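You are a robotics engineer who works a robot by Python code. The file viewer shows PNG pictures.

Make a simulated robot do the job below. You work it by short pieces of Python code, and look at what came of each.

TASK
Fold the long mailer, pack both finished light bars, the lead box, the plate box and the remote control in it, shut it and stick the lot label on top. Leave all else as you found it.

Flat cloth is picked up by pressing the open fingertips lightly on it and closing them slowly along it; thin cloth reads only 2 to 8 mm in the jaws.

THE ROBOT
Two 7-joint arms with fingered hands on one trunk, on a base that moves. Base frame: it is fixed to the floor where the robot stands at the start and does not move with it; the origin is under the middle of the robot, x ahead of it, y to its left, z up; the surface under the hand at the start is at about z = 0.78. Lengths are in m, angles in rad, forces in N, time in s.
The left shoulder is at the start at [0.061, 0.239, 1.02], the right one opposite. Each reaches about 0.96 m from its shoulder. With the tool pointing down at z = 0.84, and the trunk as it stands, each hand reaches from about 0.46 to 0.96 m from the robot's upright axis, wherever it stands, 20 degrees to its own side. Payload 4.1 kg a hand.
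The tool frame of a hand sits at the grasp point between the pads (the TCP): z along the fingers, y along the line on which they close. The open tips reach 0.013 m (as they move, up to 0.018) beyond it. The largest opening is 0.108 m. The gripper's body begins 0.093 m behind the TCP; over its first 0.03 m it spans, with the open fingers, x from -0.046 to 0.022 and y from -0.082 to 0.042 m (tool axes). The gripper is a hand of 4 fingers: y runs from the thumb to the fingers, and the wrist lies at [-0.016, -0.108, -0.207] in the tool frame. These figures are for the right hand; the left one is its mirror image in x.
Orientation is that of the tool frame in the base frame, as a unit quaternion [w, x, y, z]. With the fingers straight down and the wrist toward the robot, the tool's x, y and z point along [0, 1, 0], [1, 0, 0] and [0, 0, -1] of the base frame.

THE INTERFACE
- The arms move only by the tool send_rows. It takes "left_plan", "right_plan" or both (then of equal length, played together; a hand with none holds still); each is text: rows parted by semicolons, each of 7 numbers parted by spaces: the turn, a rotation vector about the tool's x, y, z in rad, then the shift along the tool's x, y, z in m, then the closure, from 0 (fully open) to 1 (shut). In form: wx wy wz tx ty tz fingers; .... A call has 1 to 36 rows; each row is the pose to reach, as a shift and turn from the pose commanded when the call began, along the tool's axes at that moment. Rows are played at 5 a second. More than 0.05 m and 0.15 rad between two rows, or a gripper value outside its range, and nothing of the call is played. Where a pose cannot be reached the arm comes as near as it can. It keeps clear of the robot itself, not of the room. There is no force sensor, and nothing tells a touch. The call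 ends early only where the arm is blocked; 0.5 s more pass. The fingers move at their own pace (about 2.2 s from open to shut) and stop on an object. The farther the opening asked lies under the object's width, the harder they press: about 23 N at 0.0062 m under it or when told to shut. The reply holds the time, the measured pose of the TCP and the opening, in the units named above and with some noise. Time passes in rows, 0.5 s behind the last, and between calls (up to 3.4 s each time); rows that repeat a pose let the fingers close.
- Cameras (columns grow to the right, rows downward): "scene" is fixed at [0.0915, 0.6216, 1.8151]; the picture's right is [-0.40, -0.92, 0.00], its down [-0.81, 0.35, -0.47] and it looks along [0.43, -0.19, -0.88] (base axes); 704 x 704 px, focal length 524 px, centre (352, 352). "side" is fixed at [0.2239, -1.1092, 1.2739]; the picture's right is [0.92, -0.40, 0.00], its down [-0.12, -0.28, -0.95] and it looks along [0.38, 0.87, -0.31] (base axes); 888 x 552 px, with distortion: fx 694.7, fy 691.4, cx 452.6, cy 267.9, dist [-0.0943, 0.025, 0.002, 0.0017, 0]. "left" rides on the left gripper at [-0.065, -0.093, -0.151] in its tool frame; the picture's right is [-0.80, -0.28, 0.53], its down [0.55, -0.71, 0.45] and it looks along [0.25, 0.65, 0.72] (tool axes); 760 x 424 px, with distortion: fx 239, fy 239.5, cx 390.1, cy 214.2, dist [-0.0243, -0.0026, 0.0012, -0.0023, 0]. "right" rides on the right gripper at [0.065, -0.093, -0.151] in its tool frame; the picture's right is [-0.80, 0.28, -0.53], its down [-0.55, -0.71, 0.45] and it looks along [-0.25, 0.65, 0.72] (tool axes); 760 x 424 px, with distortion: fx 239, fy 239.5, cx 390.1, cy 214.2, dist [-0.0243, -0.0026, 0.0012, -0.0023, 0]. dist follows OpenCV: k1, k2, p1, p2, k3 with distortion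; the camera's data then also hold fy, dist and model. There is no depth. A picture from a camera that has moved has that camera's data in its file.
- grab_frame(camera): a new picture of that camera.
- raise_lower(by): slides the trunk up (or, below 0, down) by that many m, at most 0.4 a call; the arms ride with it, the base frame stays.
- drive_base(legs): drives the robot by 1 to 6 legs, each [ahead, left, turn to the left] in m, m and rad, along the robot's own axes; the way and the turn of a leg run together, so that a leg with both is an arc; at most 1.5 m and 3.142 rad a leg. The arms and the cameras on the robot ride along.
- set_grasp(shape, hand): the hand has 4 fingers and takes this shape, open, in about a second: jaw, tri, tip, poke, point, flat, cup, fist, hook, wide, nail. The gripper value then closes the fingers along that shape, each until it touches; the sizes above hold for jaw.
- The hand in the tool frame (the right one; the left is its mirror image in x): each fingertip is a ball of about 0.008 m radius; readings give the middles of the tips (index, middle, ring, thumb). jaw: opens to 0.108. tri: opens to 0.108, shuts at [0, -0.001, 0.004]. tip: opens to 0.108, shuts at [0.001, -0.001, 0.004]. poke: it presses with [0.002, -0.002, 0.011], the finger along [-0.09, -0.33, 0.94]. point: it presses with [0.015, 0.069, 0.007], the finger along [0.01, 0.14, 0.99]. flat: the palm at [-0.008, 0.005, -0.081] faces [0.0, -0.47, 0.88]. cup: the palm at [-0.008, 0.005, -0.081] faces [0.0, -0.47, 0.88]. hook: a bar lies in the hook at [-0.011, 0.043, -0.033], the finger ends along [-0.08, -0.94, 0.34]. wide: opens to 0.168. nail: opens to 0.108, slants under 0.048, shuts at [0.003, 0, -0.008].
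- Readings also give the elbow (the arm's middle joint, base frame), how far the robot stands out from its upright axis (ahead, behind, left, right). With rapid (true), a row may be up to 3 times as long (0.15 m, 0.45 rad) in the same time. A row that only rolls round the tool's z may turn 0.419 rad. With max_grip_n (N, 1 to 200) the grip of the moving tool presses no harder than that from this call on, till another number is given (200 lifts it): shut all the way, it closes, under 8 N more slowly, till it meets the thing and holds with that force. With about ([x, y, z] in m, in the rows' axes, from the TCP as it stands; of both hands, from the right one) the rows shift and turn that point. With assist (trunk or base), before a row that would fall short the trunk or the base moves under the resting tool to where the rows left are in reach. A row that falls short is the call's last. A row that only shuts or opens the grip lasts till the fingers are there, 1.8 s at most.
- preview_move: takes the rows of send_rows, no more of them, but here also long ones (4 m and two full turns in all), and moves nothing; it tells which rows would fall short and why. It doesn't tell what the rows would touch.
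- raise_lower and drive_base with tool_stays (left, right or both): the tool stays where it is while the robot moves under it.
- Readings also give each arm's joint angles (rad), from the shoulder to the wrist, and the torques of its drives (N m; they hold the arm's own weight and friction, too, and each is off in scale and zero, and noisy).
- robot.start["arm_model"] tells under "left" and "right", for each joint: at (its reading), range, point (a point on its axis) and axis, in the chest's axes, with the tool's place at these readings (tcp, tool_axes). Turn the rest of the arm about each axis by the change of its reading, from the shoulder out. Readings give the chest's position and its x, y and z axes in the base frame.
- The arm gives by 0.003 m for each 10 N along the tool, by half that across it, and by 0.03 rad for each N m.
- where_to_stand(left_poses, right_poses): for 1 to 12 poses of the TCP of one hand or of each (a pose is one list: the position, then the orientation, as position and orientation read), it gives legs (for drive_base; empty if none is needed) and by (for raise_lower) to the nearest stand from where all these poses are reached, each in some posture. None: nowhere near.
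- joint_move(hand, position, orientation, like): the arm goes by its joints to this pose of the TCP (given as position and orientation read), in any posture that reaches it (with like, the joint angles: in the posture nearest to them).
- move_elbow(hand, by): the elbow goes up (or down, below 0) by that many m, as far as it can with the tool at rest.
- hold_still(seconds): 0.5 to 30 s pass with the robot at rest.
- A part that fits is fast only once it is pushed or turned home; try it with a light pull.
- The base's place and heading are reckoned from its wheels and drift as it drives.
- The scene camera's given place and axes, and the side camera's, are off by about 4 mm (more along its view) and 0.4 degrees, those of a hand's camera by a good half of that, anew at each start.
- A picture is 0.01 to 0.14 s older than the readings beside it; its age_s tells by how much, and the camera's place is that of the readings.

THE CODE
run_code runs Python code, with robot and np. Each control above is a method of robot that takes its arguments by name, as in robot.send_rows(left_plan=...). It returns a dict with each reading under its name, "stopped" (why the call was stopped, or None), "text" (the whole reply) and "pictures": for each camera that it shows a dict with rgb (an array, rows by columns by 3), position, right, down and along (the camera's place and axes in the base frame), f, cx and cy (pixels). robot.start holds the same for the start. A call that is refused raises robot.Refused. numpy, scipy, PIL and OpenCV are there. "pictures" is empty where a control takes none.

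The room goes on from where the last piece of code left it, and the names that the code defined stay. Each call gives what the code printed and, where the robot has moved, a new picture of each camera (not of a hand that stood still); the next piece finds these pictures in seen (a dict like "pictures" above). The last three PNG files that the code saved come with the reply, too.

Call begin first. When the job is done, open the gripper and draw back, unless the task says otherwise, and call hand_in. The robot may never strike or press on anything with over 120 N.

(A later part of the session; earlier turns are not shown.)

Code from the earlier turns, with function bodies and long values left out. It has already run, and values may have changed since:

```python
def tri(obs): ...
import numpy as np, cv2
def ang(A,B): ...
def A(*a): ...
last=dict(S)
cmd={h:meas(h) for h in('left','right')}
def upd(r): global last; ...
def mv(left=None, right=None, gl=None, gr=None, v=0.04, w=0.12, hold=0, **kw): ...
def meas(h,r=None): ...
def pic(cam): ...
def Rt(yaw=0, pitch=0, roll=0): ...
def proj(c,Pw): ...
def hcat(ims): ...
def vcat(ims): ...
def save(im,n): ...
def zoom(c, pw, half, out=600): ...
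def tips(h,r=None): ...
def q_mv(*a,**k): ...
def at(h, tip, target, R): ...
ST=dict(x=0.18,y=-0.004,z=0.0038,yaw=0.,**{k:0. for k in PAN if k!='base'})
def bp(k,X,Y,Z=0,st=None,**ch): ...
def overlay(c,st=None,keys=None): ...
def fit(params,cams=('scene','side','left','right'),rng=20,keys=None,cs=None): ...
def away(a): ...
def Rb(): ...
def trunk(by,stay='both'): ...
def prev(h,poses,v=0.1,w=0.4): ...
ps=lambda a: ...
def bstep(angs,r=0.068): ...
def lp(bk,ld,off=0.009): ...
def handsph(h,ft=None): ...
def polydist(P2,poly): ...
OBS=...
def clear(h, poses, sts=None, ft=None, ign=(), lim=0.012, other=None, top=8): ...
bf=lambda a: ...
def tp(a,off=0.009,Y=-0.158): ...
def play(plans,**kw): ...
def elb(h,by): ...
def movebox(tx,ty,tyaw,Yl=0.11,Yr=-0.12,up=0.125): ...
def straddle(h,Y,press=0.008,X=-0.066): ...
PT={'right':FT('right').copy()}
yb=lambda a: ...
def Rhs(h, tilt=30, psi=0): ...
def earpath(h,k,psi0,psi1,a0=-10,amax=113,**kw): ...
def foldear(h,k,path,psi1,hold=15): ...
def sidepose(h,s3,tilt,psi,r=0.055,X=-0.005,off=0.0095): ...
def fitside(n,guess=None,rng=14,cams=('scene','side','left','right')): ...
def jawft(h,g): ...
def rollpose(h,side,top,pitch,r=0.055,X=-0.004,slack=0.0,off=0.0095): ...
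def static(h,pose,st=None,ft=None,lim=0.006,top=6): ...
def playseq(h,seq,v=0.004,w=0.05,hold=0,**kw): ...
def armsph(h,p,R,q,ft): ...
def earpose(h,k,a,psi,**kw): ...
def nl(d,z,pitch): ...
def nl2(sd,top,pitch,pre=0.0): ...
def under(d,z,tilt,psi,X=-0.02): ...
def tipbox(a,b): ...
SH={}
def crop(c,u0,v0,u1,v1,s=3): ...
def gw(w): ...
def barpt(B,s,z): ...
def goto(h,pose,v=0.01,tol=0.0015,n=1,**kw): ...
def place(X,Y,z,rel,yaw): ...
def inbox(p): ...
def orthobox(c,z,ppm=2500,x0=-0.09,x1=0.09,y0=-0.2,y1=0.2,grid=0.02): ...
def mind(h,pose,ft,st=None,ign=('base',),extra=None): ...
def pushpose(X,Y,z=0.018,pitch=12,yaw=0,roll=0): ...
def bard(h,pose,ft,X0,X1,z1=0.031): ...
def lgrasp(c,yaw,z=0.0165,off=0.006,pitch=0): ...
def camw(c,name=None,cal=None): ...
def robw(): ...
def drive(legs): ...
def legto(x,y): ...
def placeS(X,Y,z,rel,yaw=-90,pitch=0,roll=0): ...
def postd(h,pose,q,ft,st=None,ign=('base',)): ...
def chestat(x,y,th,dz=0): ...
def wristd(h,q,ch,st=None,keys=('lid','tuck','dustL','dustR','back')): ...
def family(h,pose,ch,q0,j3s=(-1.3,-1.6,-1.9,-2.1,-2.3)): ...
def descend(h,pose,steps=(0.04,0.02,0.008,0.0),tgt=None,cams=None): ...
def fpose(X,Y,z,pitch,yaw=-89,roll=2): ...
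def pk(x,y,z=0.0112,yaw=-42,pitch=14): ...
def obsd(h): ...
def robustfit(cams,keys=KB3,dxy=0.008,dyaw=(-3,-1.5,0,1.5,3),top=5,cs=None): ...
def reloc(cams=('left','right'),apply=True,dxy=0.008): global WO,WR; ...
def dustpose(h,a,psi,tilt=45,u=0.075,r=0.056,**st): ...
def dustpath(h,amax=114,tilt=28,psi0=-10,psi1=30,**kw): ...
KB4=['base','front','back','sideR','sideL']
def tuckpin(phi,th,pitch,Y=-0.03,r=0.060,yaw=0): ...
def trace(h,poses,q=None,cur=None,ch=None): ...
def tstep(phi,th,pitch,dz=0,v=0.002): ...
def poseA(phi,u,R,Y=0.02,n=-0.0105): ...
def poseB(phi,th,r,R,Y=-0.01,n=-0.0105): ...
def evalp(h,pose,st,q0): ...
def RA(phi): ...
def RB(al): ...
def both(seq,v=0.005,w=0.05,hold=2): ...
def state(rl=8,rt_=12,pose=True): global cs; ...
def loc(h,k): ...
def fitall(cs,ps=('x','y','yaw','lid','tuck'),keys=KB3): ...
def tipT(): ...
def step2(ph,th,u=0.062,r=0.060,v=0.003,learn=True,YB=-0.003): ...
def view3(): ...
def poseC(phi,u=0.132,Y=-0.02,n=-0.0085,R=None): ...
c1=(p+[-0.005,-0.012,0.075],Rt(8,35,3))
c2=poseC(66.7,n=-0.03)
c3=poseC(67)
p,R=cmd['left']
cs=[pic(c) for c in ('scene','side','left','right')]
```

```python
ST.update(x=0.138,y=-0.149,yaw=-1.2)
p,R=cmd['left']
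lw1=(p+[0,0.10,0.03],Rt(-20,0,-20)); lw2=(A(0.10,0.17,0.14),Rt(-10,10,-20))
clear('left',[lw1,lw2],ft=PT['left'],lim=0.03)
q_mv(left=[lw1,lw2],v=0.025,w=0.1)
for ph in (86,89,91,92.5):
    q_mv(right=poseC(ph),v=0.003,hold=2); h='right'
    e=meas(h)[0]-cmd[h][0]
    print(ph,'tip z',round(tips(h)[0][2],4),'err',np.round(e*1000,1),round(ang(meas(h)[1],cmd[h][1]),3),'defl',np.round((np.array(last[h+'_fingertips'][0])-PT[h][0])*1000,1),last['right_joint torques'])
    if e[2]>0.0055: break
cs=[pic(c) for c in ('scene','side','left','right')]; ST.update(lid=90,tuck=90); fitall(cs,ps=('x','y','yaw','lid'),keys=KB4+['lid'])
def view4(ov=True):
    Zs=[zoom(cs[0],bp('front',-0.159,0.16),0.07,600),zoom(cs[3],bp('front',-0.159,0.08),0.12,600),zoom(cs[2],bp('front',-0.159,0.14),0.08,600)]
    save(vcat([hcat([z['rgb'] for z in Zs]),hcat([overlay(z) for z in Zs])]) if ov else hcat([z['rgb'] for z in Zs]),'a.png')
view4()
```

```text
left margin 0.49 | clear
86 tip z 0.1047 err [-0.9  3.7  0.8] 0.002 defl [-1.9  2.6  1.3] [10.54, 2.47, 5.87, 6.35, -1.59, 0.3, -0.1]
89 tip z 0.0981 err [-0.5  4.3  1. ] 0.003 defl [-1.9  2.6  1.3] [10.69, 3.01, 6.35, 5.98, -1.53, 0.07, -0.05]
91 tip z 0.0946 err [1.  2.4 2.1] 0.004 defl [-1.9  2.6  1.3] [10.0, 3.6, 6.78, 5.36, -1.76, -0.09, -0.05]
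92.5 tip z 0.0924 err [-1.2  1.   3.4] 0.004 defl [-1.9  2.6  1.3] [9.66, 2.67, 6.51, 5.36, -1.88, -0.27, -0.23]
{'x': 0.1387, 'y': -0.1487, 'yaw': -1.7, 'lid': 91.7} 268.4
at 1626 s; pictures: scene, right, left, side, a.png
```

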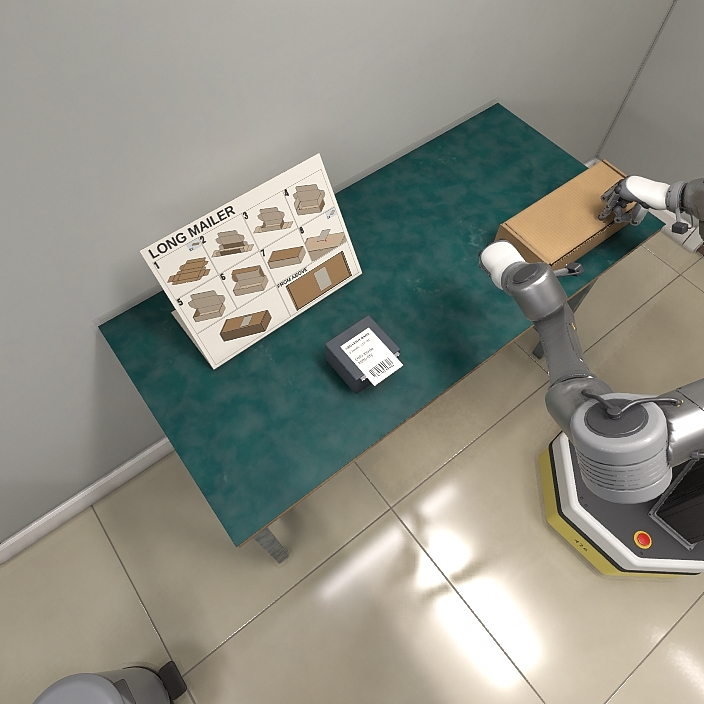

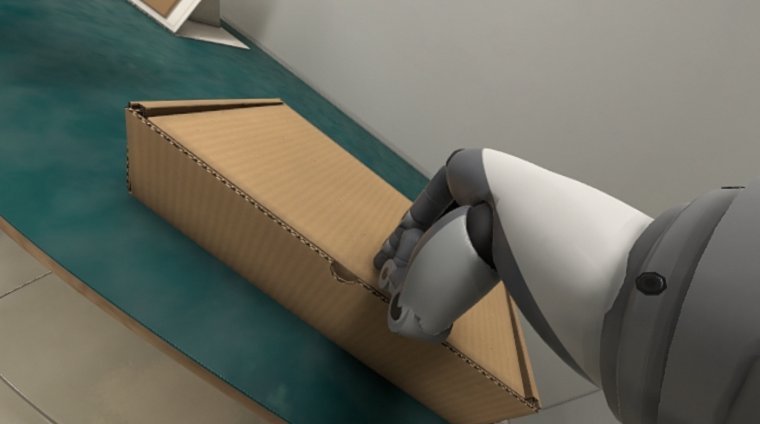

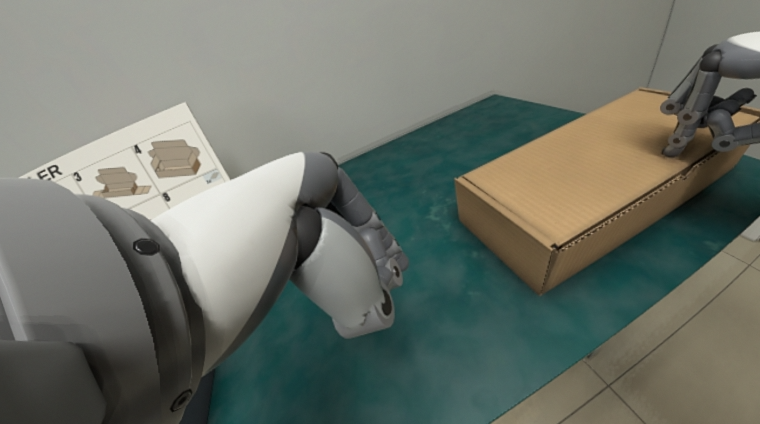

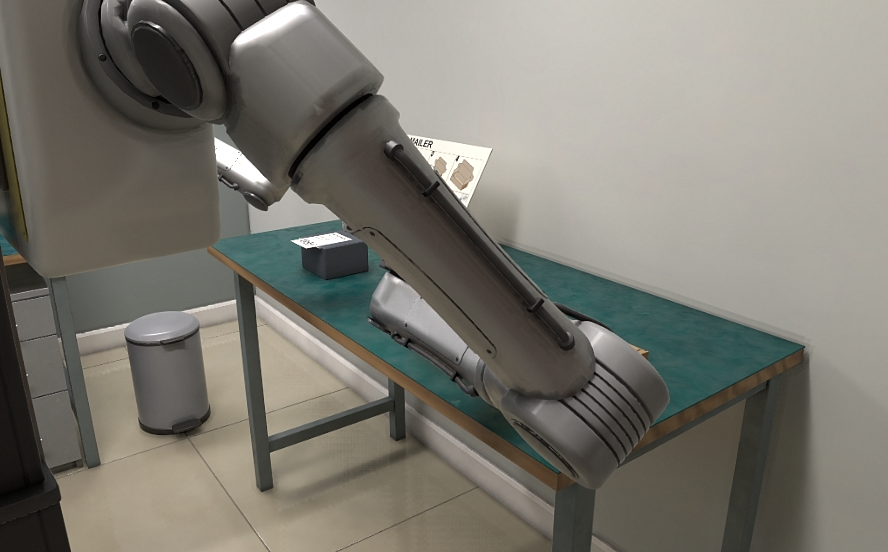

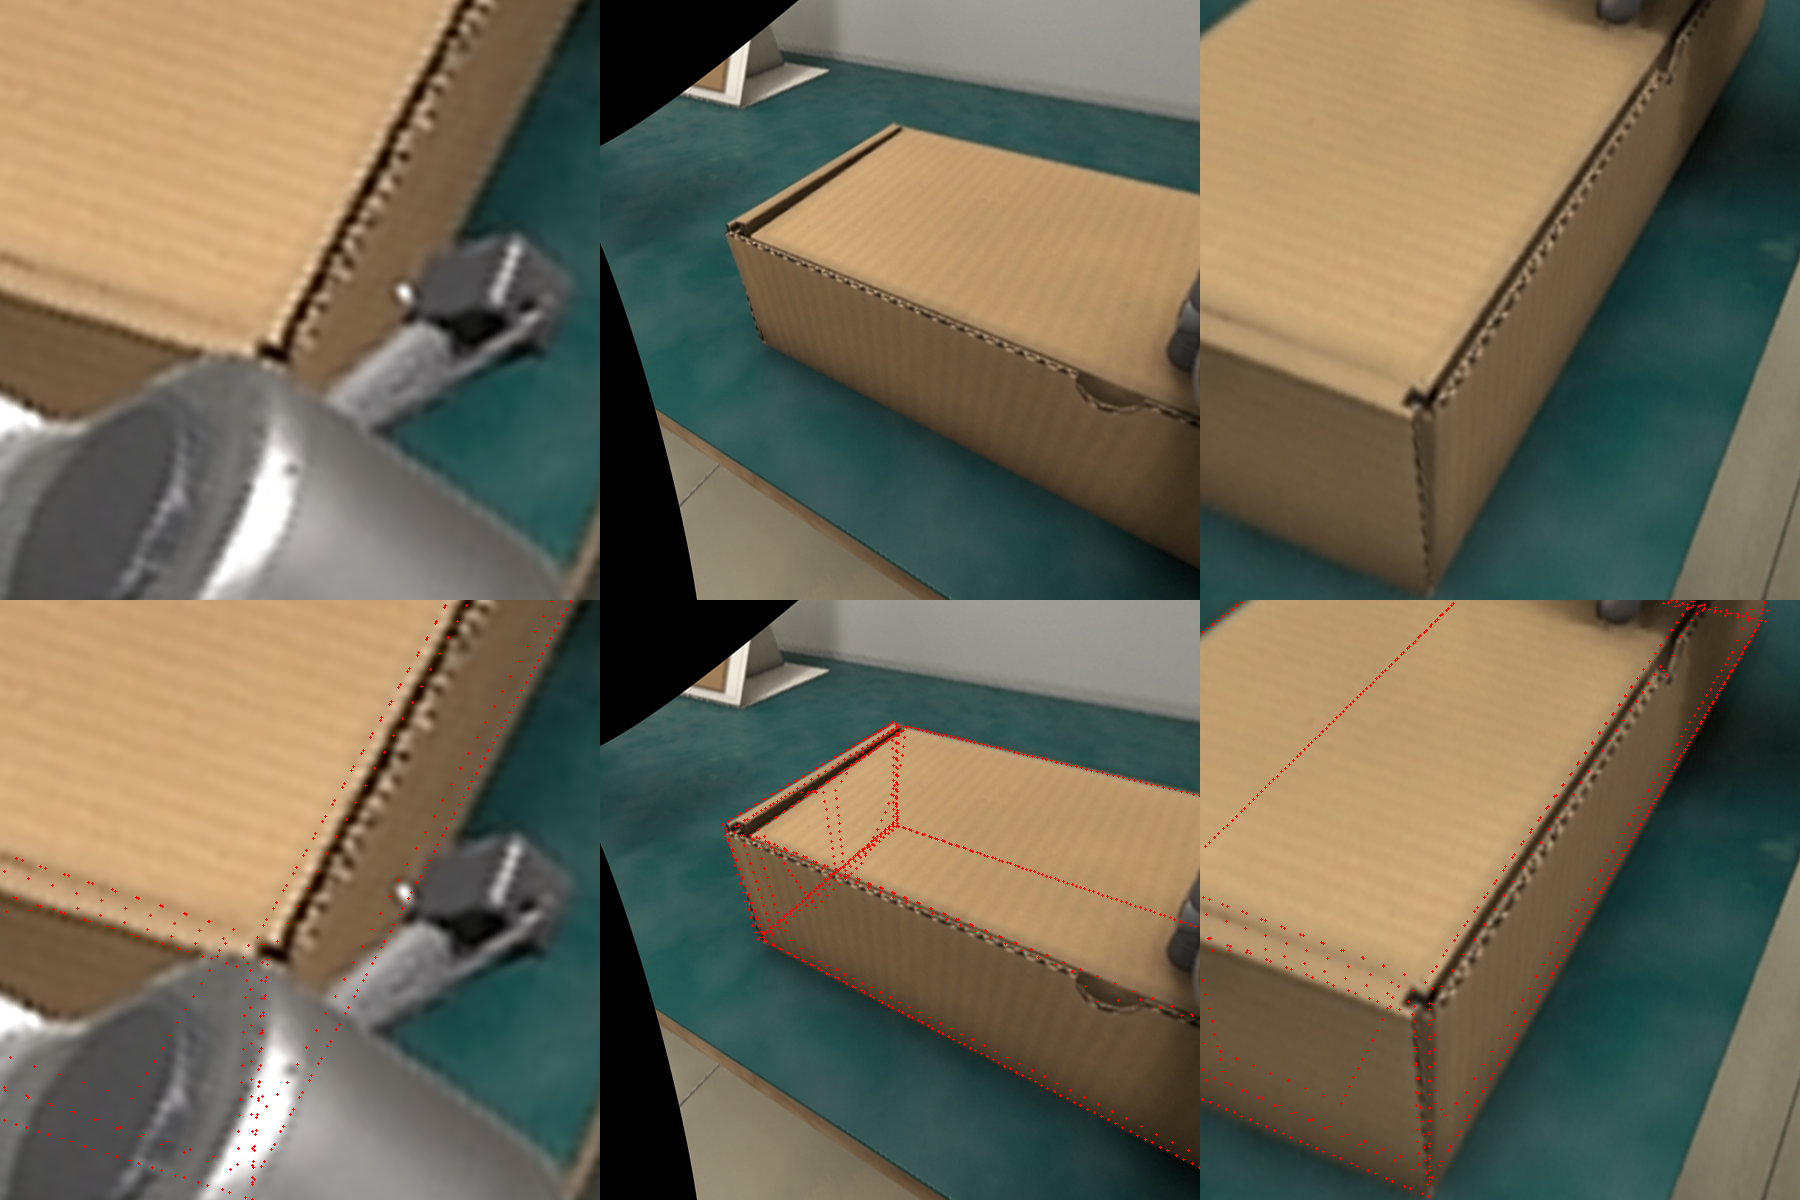

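```python
upd(robot.hold_still(seconds=28))
print(tips('right')[0],last['right_joint torques'])
p,R=cmd['right']
q_mv(right=(p+[0,0,0.02],R),v=0.002,hold=1)
q_mv(right=(p+[0,0,0.05],R),v=0.008,hold=3)
cs=[pic(c) for c in ('scene','side','left','right')]
fit(['lid'],rng=20,keys=['lid'],cs=cs); fitall(cs,ps=('x','y','yaw','lid'),keys=KB4+['lid']); view4()
```

```text
[ 0.0833 -0.1683  0.0923] [10.64, 3.11, 6.35, 5.02, -1.77, -0.13, -0.08]
{'lid': 91.7}
{'x': 0.1389, 'y': -0.1473, 'yaw': -1.5, 'lid': 91.6} 306.1
at 1658 s; pictures: scene, right, side, a.png
```

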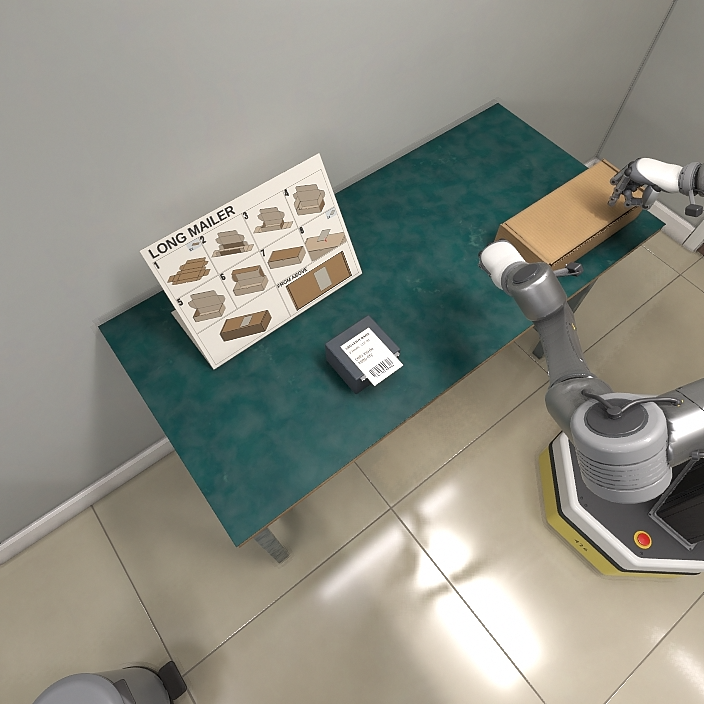

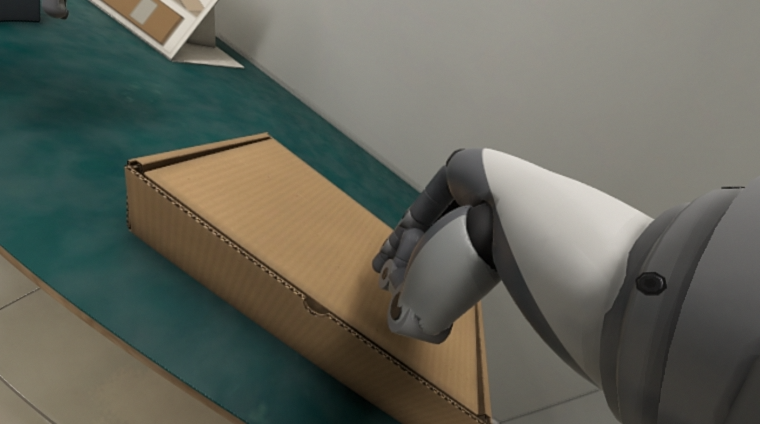

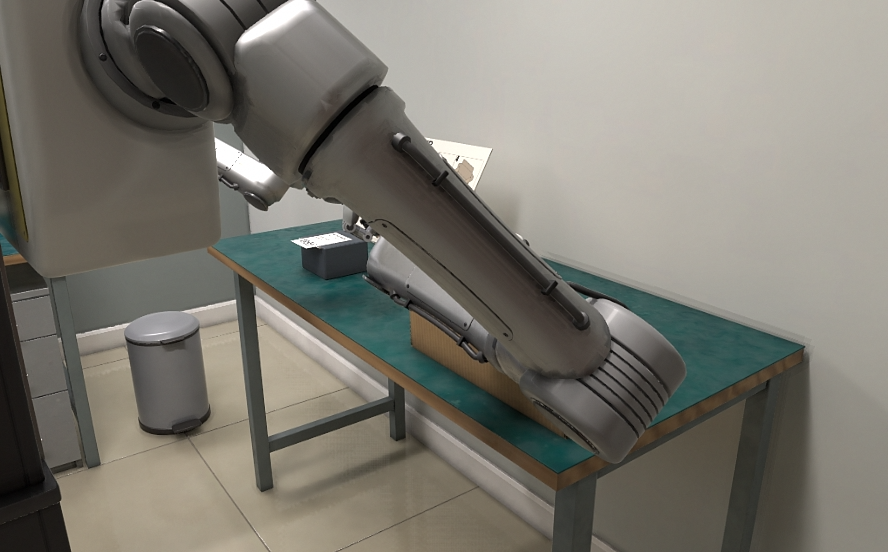

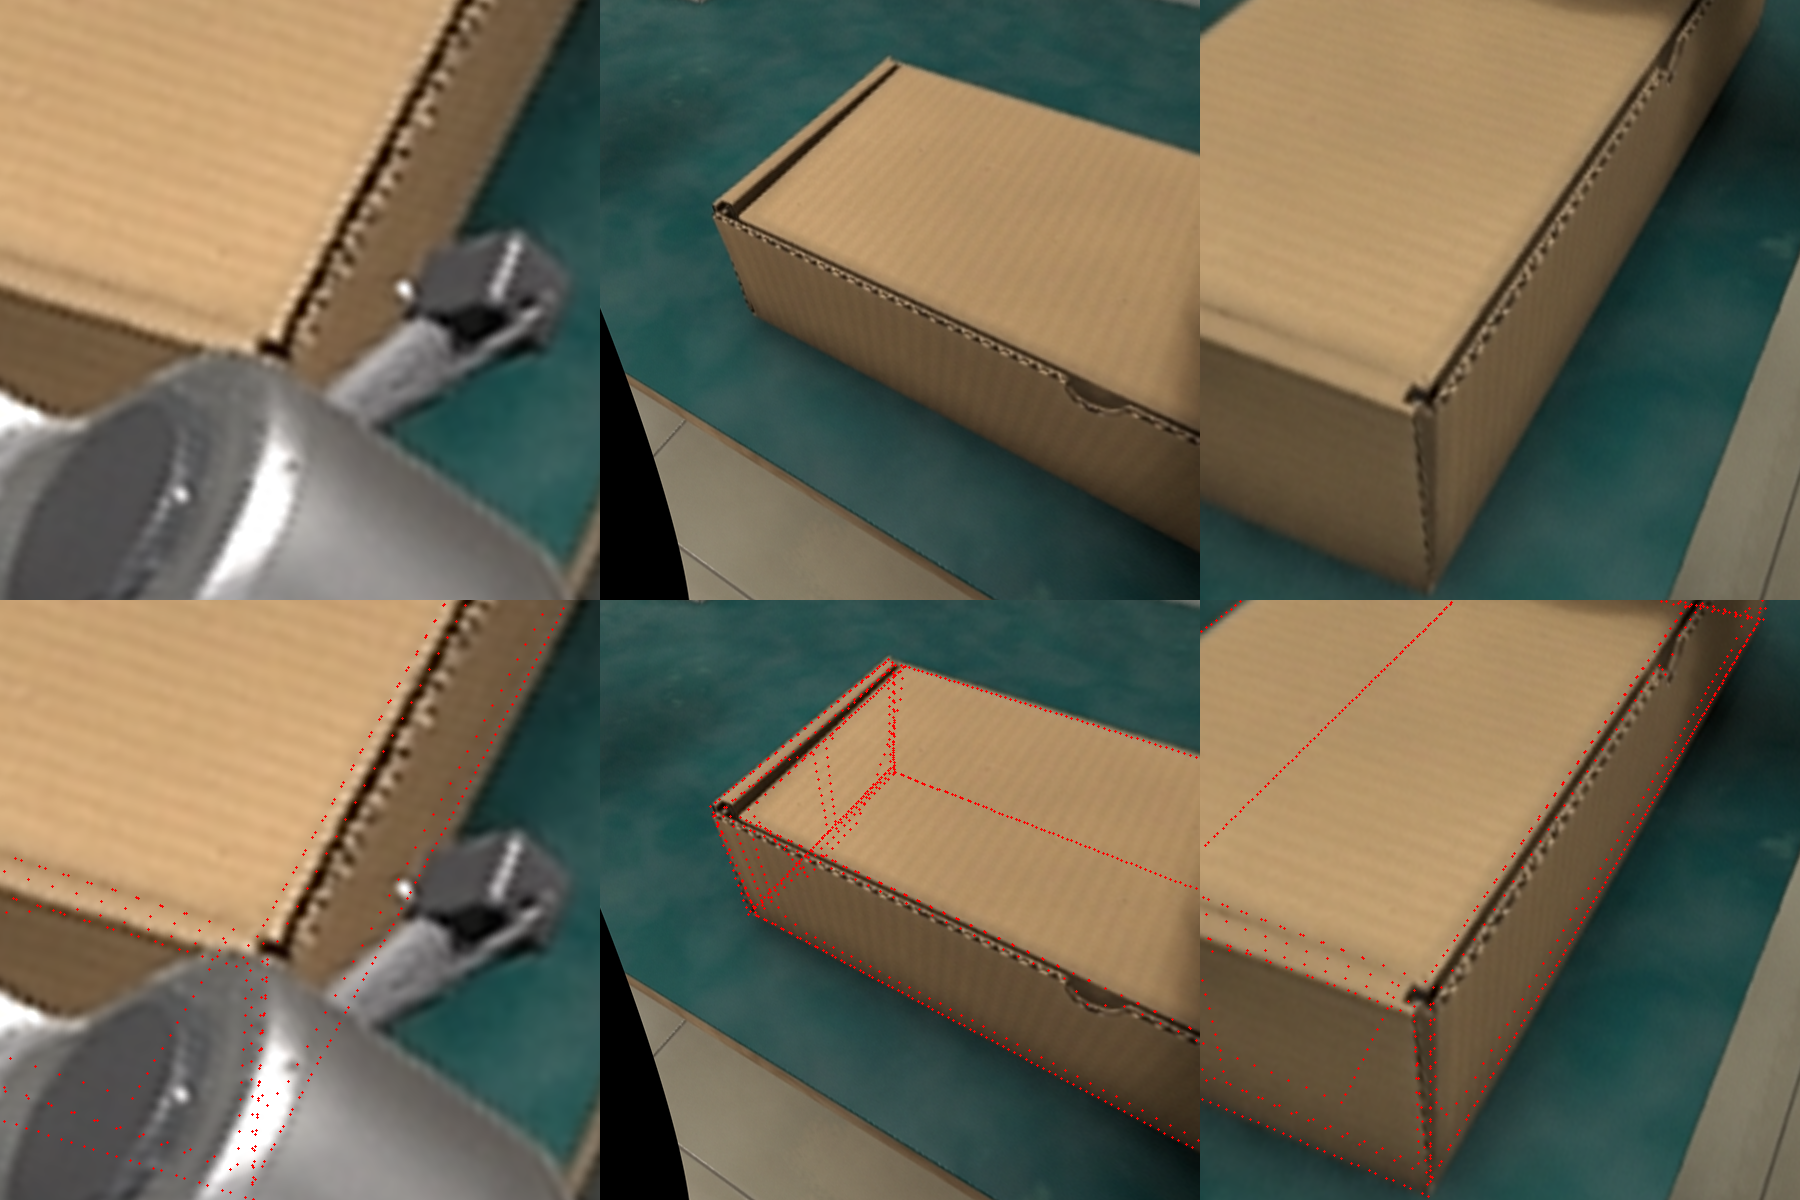

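```python
print(type(SH), len(SH), OBS)
l1=(A(0.03,0.36,0.17),Rt(10,25,0))
clear('left',[l1],ft=PT['left'],lim=0.04); trace('left',[l1])
p,R=cmd['right']
mv(left=(A(0.04,0.62,0.17),Rt(10,25,0)),right=(A(0.12,-0.25,0.22),Rt(8,10,3)),v=0.025,w=0.08,hold=3)
cs=[pic(c) for c in ('scene','side','left','right')]
Zs=[zoom(cs[2],A(0.13,0.49,0.06),0.1,600),zoom(cs[0],A(0.13,0.49,0.06),0.1,600),zoom(cs[1],A(0.13,0.49,0.06),0.1,600)]
save(hcat([z['rgb'] for z in Zs]),'a.png')
```

```text
<class 'dict'> 6 {'table': (array([ 0.   , -0.372, -0.03 ]), array([0.605, 0.92 , 0.002])), 'wall': (array([ 0.62, -2.  , -1.  ]), array([1., 2., 2.])), 'disp': (array([0.108, 0.433, 0.   ]), array([0.222, 0.555, 0.075])), 'label': (array([0.076, 0.452, 0.068]), array([0.11 , 0.536, 0.077])), 'g0': (array([0.349, 0.342, 0.   ]), array([0.3687, 0.767 , 0.0267])), 'g1': (array([0.3637, 0.342 , 0.0267]), array([0.3834, 0.767 , 0.0534])), 'g2': (array([0.3784, 0.342 , 0.0534]), array([0.3981, 0.767 , 0.0801])), 'g3': (array([0.3931, 0.342 , 0.0801]), array([0.4128, 0.767 , 0.1068])), 'g4': (array([0.4078, 0.342 , 0.1068]), array([0.4275, 0.767 , 0.1335])), 'g5': (array([0.4225, 0.342 , 0.1335]), array([0.4422, 0.767 , 0.1602])), 'g6': (array([0.4372, 0.342 , 0.1602]), array([0.4569, 0.767 , 0.1869])), 'g7': (array([0.4519, 0.342 , 0.1869]), array([0.4716, 0.767 , 0.2136])), 'g8': (array([0.4666, 0.342 , 0.2136]), array([0.4863, 0.767 , 0.2403])), 'g9': (array([0.4813, 0.342 , 0.2403]), array([0.501, 0.767, 0.267])), 'gfoot': (array([0.349, 0.342, 0.   ]), array([0.541, 0.767, 0.007]))}
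left margin 0.42 | clear
[0.03 0.36 0.17] [-0.08  1.48 -0.67  2.08 -0.43 -0.66  1.9 ] 0.0 0.0 0.43
left at [0.0434 0.6182 0.1704] err mm [ 3.4 -1.8  0.4] ang 0.006 gap 0.0
right at [ 0.1223 -0.2496  0.2201] err mm [2.3 0.4 0.1] ang 0.009 gap 0.0
at 1663 s; pictures: scene, right, left, side, a.png
```

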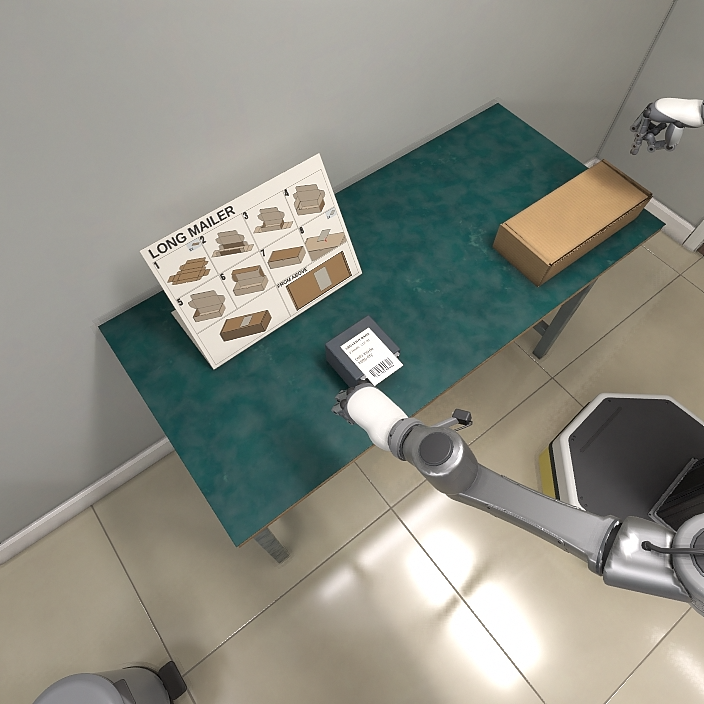

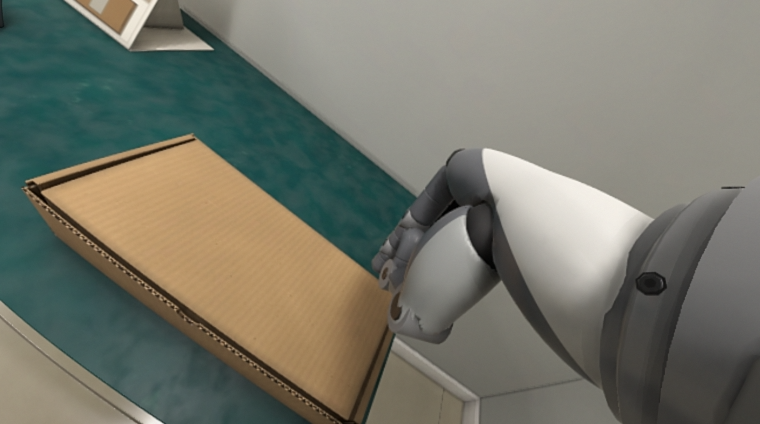

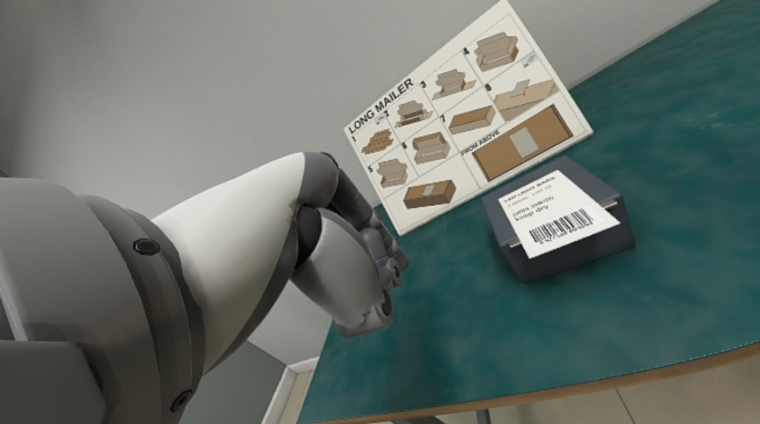

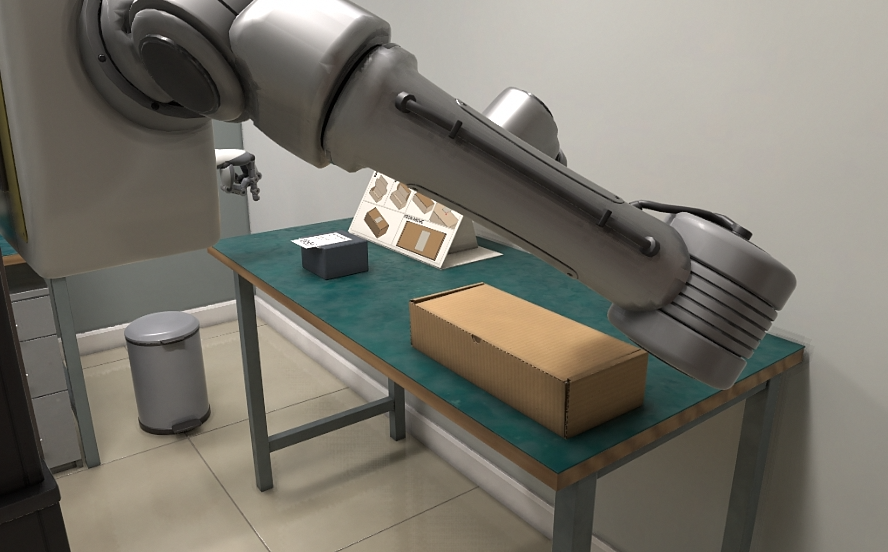

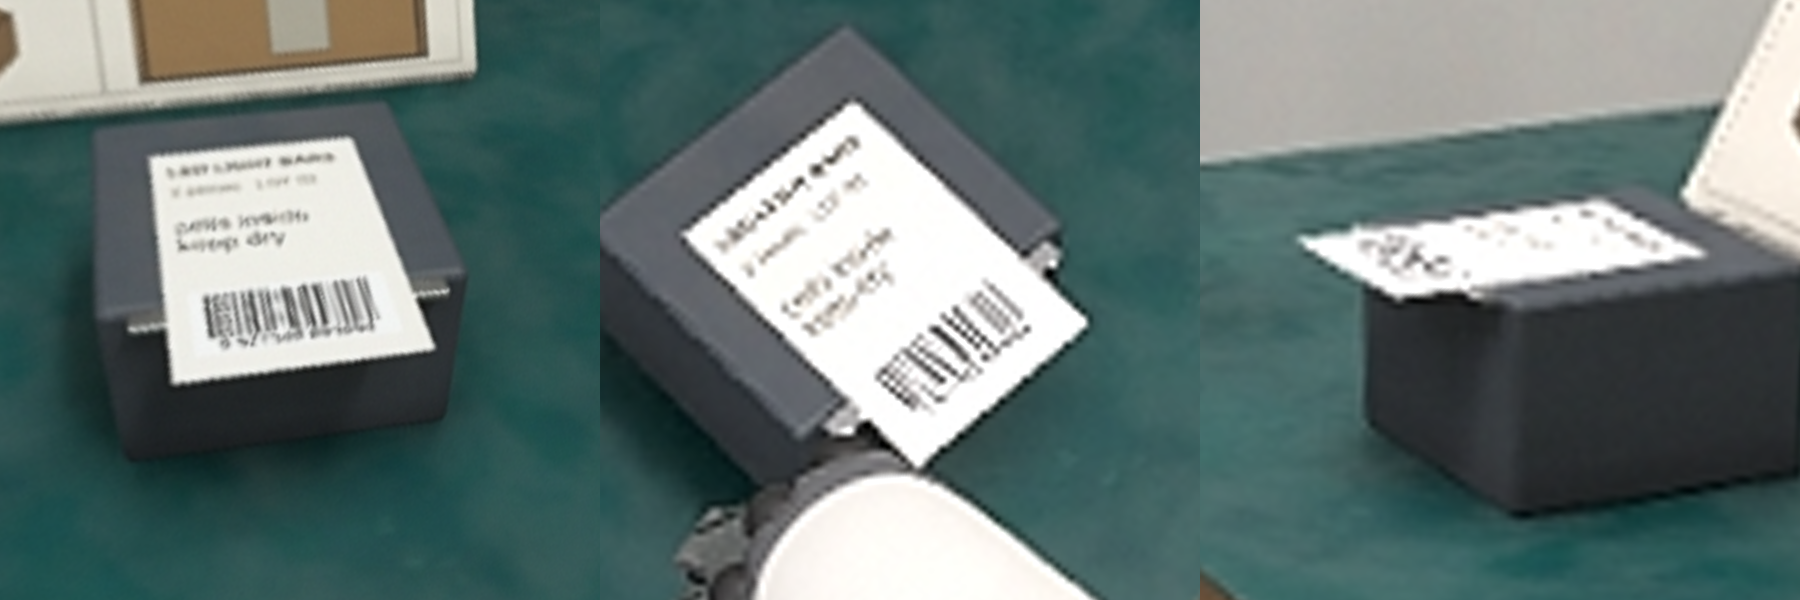

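```python
l2=(A(0.27,0.56,0.21),Rt(5,25,0))
clear('left',[l2],ft=PT['left'],lim=0.05); trace('left',[l2])
mv(left=l2,v=0.02,hold=3)
cL=pic('left')
# rectify the guide's plane
o=A(0.349,0.767,0.0); ex=A(0,-1,0); ey=A(0.15,0,0.267); ey=ey/np.linalg.norm(ey)
us=np.arange(0.17,0.43,0.0002); vs=np.arange(0.20,-0.005,-0.0002)
U,V=np.meshgrid(us,vs); Pts=o+U[...,None]*ex+V[...,None]*ey
uv=proj(cL,Pts.reshape(-1,3)).reshape(U.shape+(-1,))[...,:2].astype(np.float32)
save(cv2.remap(cL['rgb'],uv[...,0],uv[...,1],cv2.INTER_CUBIC),'a.png')
```

```text
left margin 0.54 | clear
[0.27 0.56 0.21] [ 0.85  1.23 -1.32  0.9   0.14  0.18  1.56] 0.0 0.0 0.54
left at [0.2697 0.5578 0.2108] err mm [-0.3 -2.2  0.8] ang 0.004 gap 0.0
at 1667 s; pictures: scene, left, side, a.png
```

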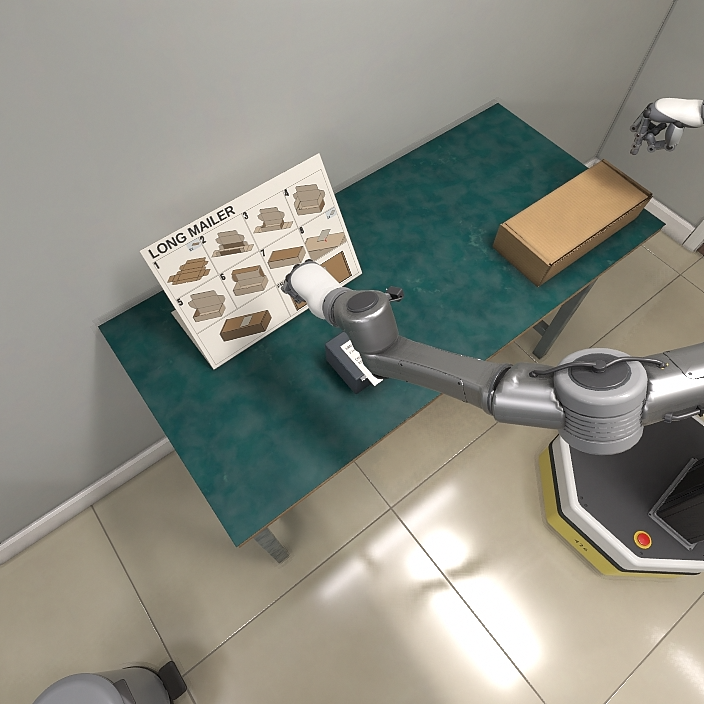

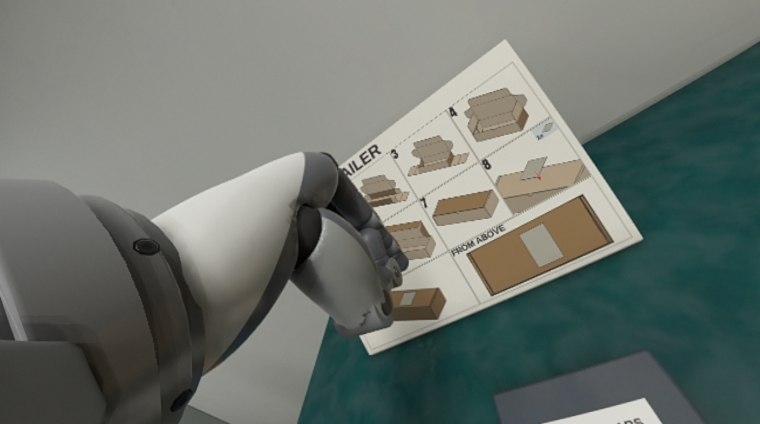

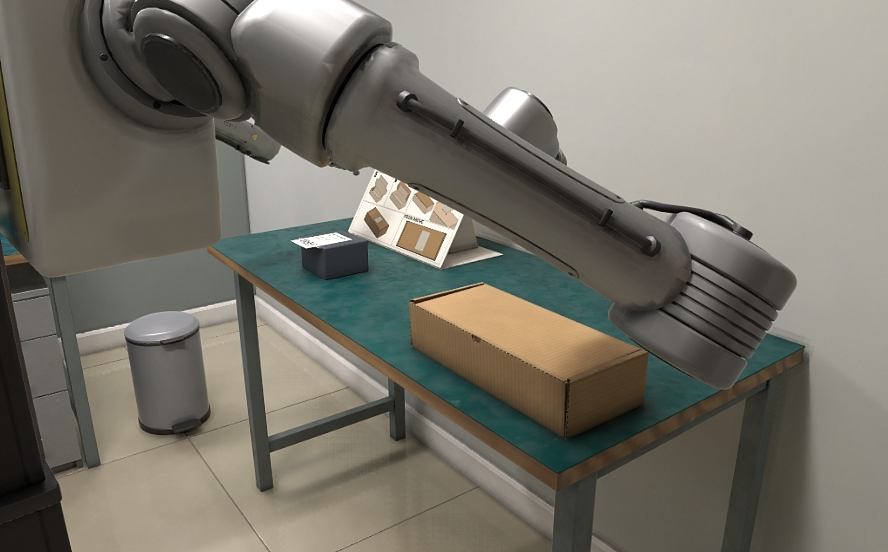

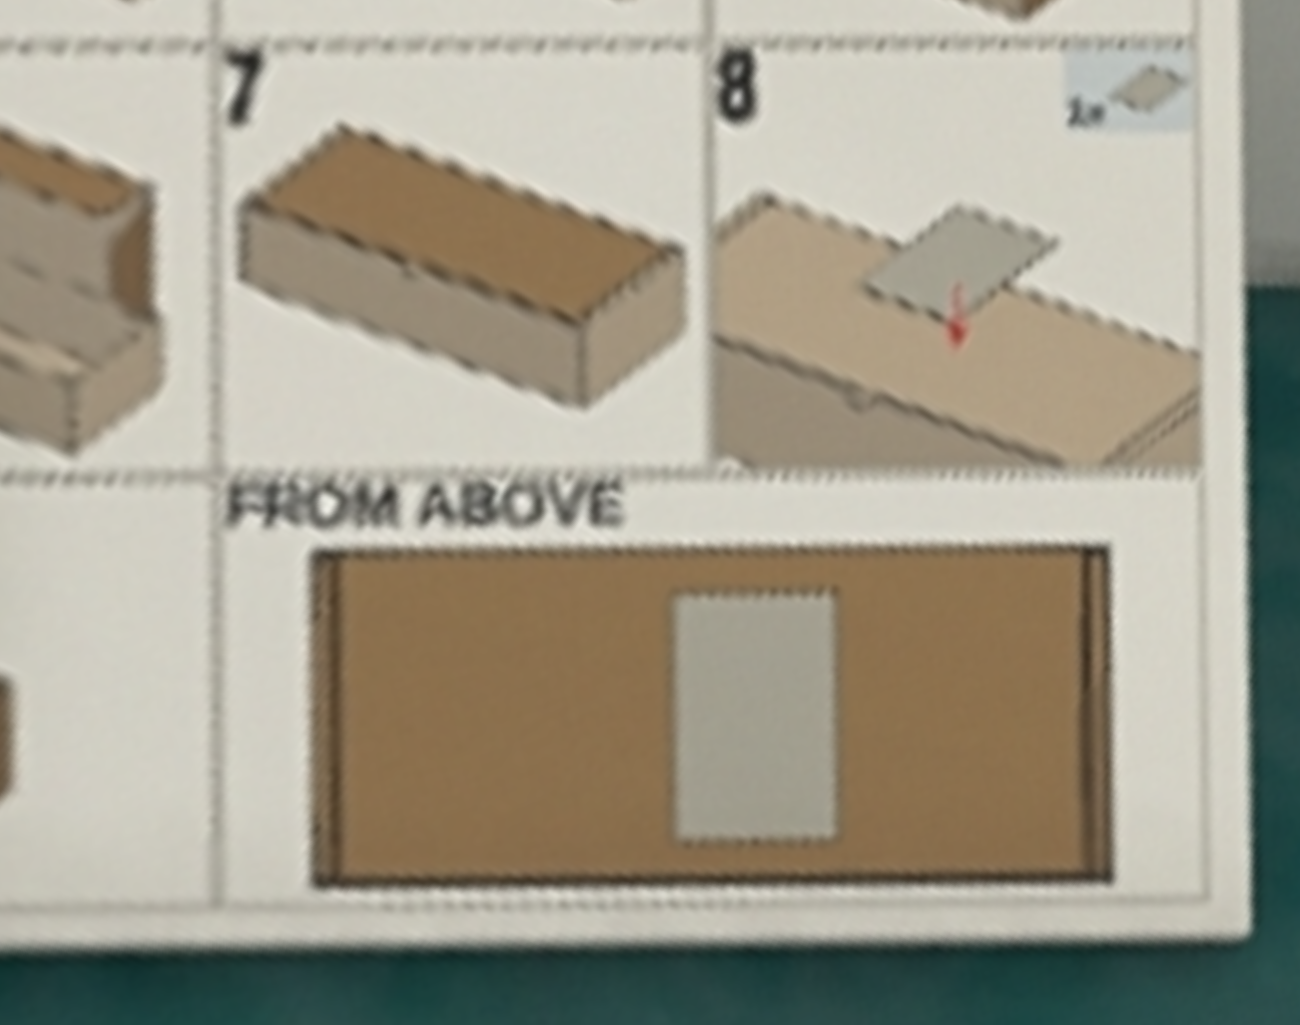

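```python
c1_=cs[2]
l3=(A(0.02,0.60,0.12),Rt(0,50,0))
clear('left',[(A(0.05,0.60,0.20),Rt(5,30,0)),l3],ft=PT['left'],lim=0.04); trace('left',[(A(0.05,0.60,0.20),Rt(5,30,0)),l3])
mv(left=[(A(0.05,0.60,0.20),Rt(5,30,0)),l3],v=0.02,w=0.08,hold=3)
c2_=pic('left')
def labcorners(c,guess):
    # white quad near the guess
    uv=proj(c,guess); m=np.zeros(c['rgb'].shape[:2],np.uint8); cv2.fillConvexPoly(m,np.round(uv).astype(np.int32),1); m=cv2.dilate(m,np.ones((15,15),np.uint8))
    g=c['rgb'].astype(float).mean(2); up=4
    G=cv2.resize(g,None,fx=up,fy=up,interpolation=cv2.INTER_CUBIC); M=cv2.resize(m,None,fx=up,fy=up,interpolation=cv2.INTER_NEAREST)
    hi=np.percentile(g[m>0],80); lo=np.percentile(g[m>0],10)
    B=((G>(hi+lo)/2)&(M>0)).astype(np.uint8); cn=max(cv2.findContours(B,cv2.RETR_EXTERNAL,cv2.CHAIN_APPROX_NONE)[0],key=cv2.contourArea)[:,0].astype(float)
    cn=(cn+0.5)/up-0.5; ce=uv.mean(0); out=[]
    for i in range(4):
        d1=uv[i]-uv[i-1]; d2=uv[i]-uv[(i+1)%4]; d=d1/np.linalg.norm(d1)+d2/np.linalg.norm(d2); out.append(cn[np.argmax(cn@d)])
    return np.array(out)
G0=np.array([[0.078,0.453,0.0725],[0.078,0.532,0.0725],[0.195,0.532,0.0725],[0.195,0.453,0.0725]])
U1=labcorners(c1_,G0); U2=labcorners(c2_,G0); U3=labcorners(cs[0],G0)
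for i in range(4): print(tri([(c1_,*U1[i]),(c2_,*U2[i])]), tri([(c1_,*U1[i]),(c2_,*U2[i]),(cs[0],*U3[i])]))
im=c2_['rgb'].copy()
for u in U2: cv2.circle(im,tuple(np.round(u).astype(int)),2,(255,0,0),-1)
save(hcat([zoom(c2_,A(0.12,0.49,0.06),0.09,600)['rgb'],cv2.resize(im,(1075,600))]),'a.png')
```

```text
left margin 0.59 | clear
[0.05 0.6  0.2 ] [-0.21  1.34 -0.21  1.41 -0.01  0.16  1.34] 0.0 0.0 0.94
[0.02 0.6  0.12] [-0.16  0.89  0.02  1.1  -0.04  0.62  0.92] 0.0 0.0 0.74
left at [0.021  0.5995 0.1231] err mm [ 1.  -0.5  3.1] ang 0.003 gap 0.0
(array([0.0846, 0.4594, 0.0771]), [np.float64(0.0003698823924829832), np.float64(0.0003698823924830859)]) (array([0.0763, 0.4612, 0.0816]), [np.float64(0.0030256035797871215), np.float64(0.0023090807609252675), np.float64(0.0026209074698106583)])
(array([0.0778, 0.5379, 0.0843]), [np.float64(0.003741220022015386), np.float64(0.0037412200220155326)]) (array([0.0733, 0.5372, 0.0868]), [np.float64(0.0034988537995449664), np.float64(0.004532498596869082), np.float64(0.0014893799260750696)])
(array([0.1982, 0.5342, 0.0771]), [np.float64(0.00014099323130241376), np.float64(0.0001409932313026278)]) (array([0.1896, 0.5338, 0.0805]), [np.float64(0.0019562056657181468), np.float64(0.0016282326196833616), np.float64(0.001045775467947792)])
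(array([0.195 , 0.4586, 0.0781]), [np.float64(0.00036411692520817976), np.float64(0.0003641169252081351)]) (array([0.1882, 0.4594, 0.0808]), [np.float64(0.0014880509743436037), np.float64(0.0016518668302942581), np.float64(0.0014774805705491522)])
at 1672 s; pictures: scene, left, side, a.png
```

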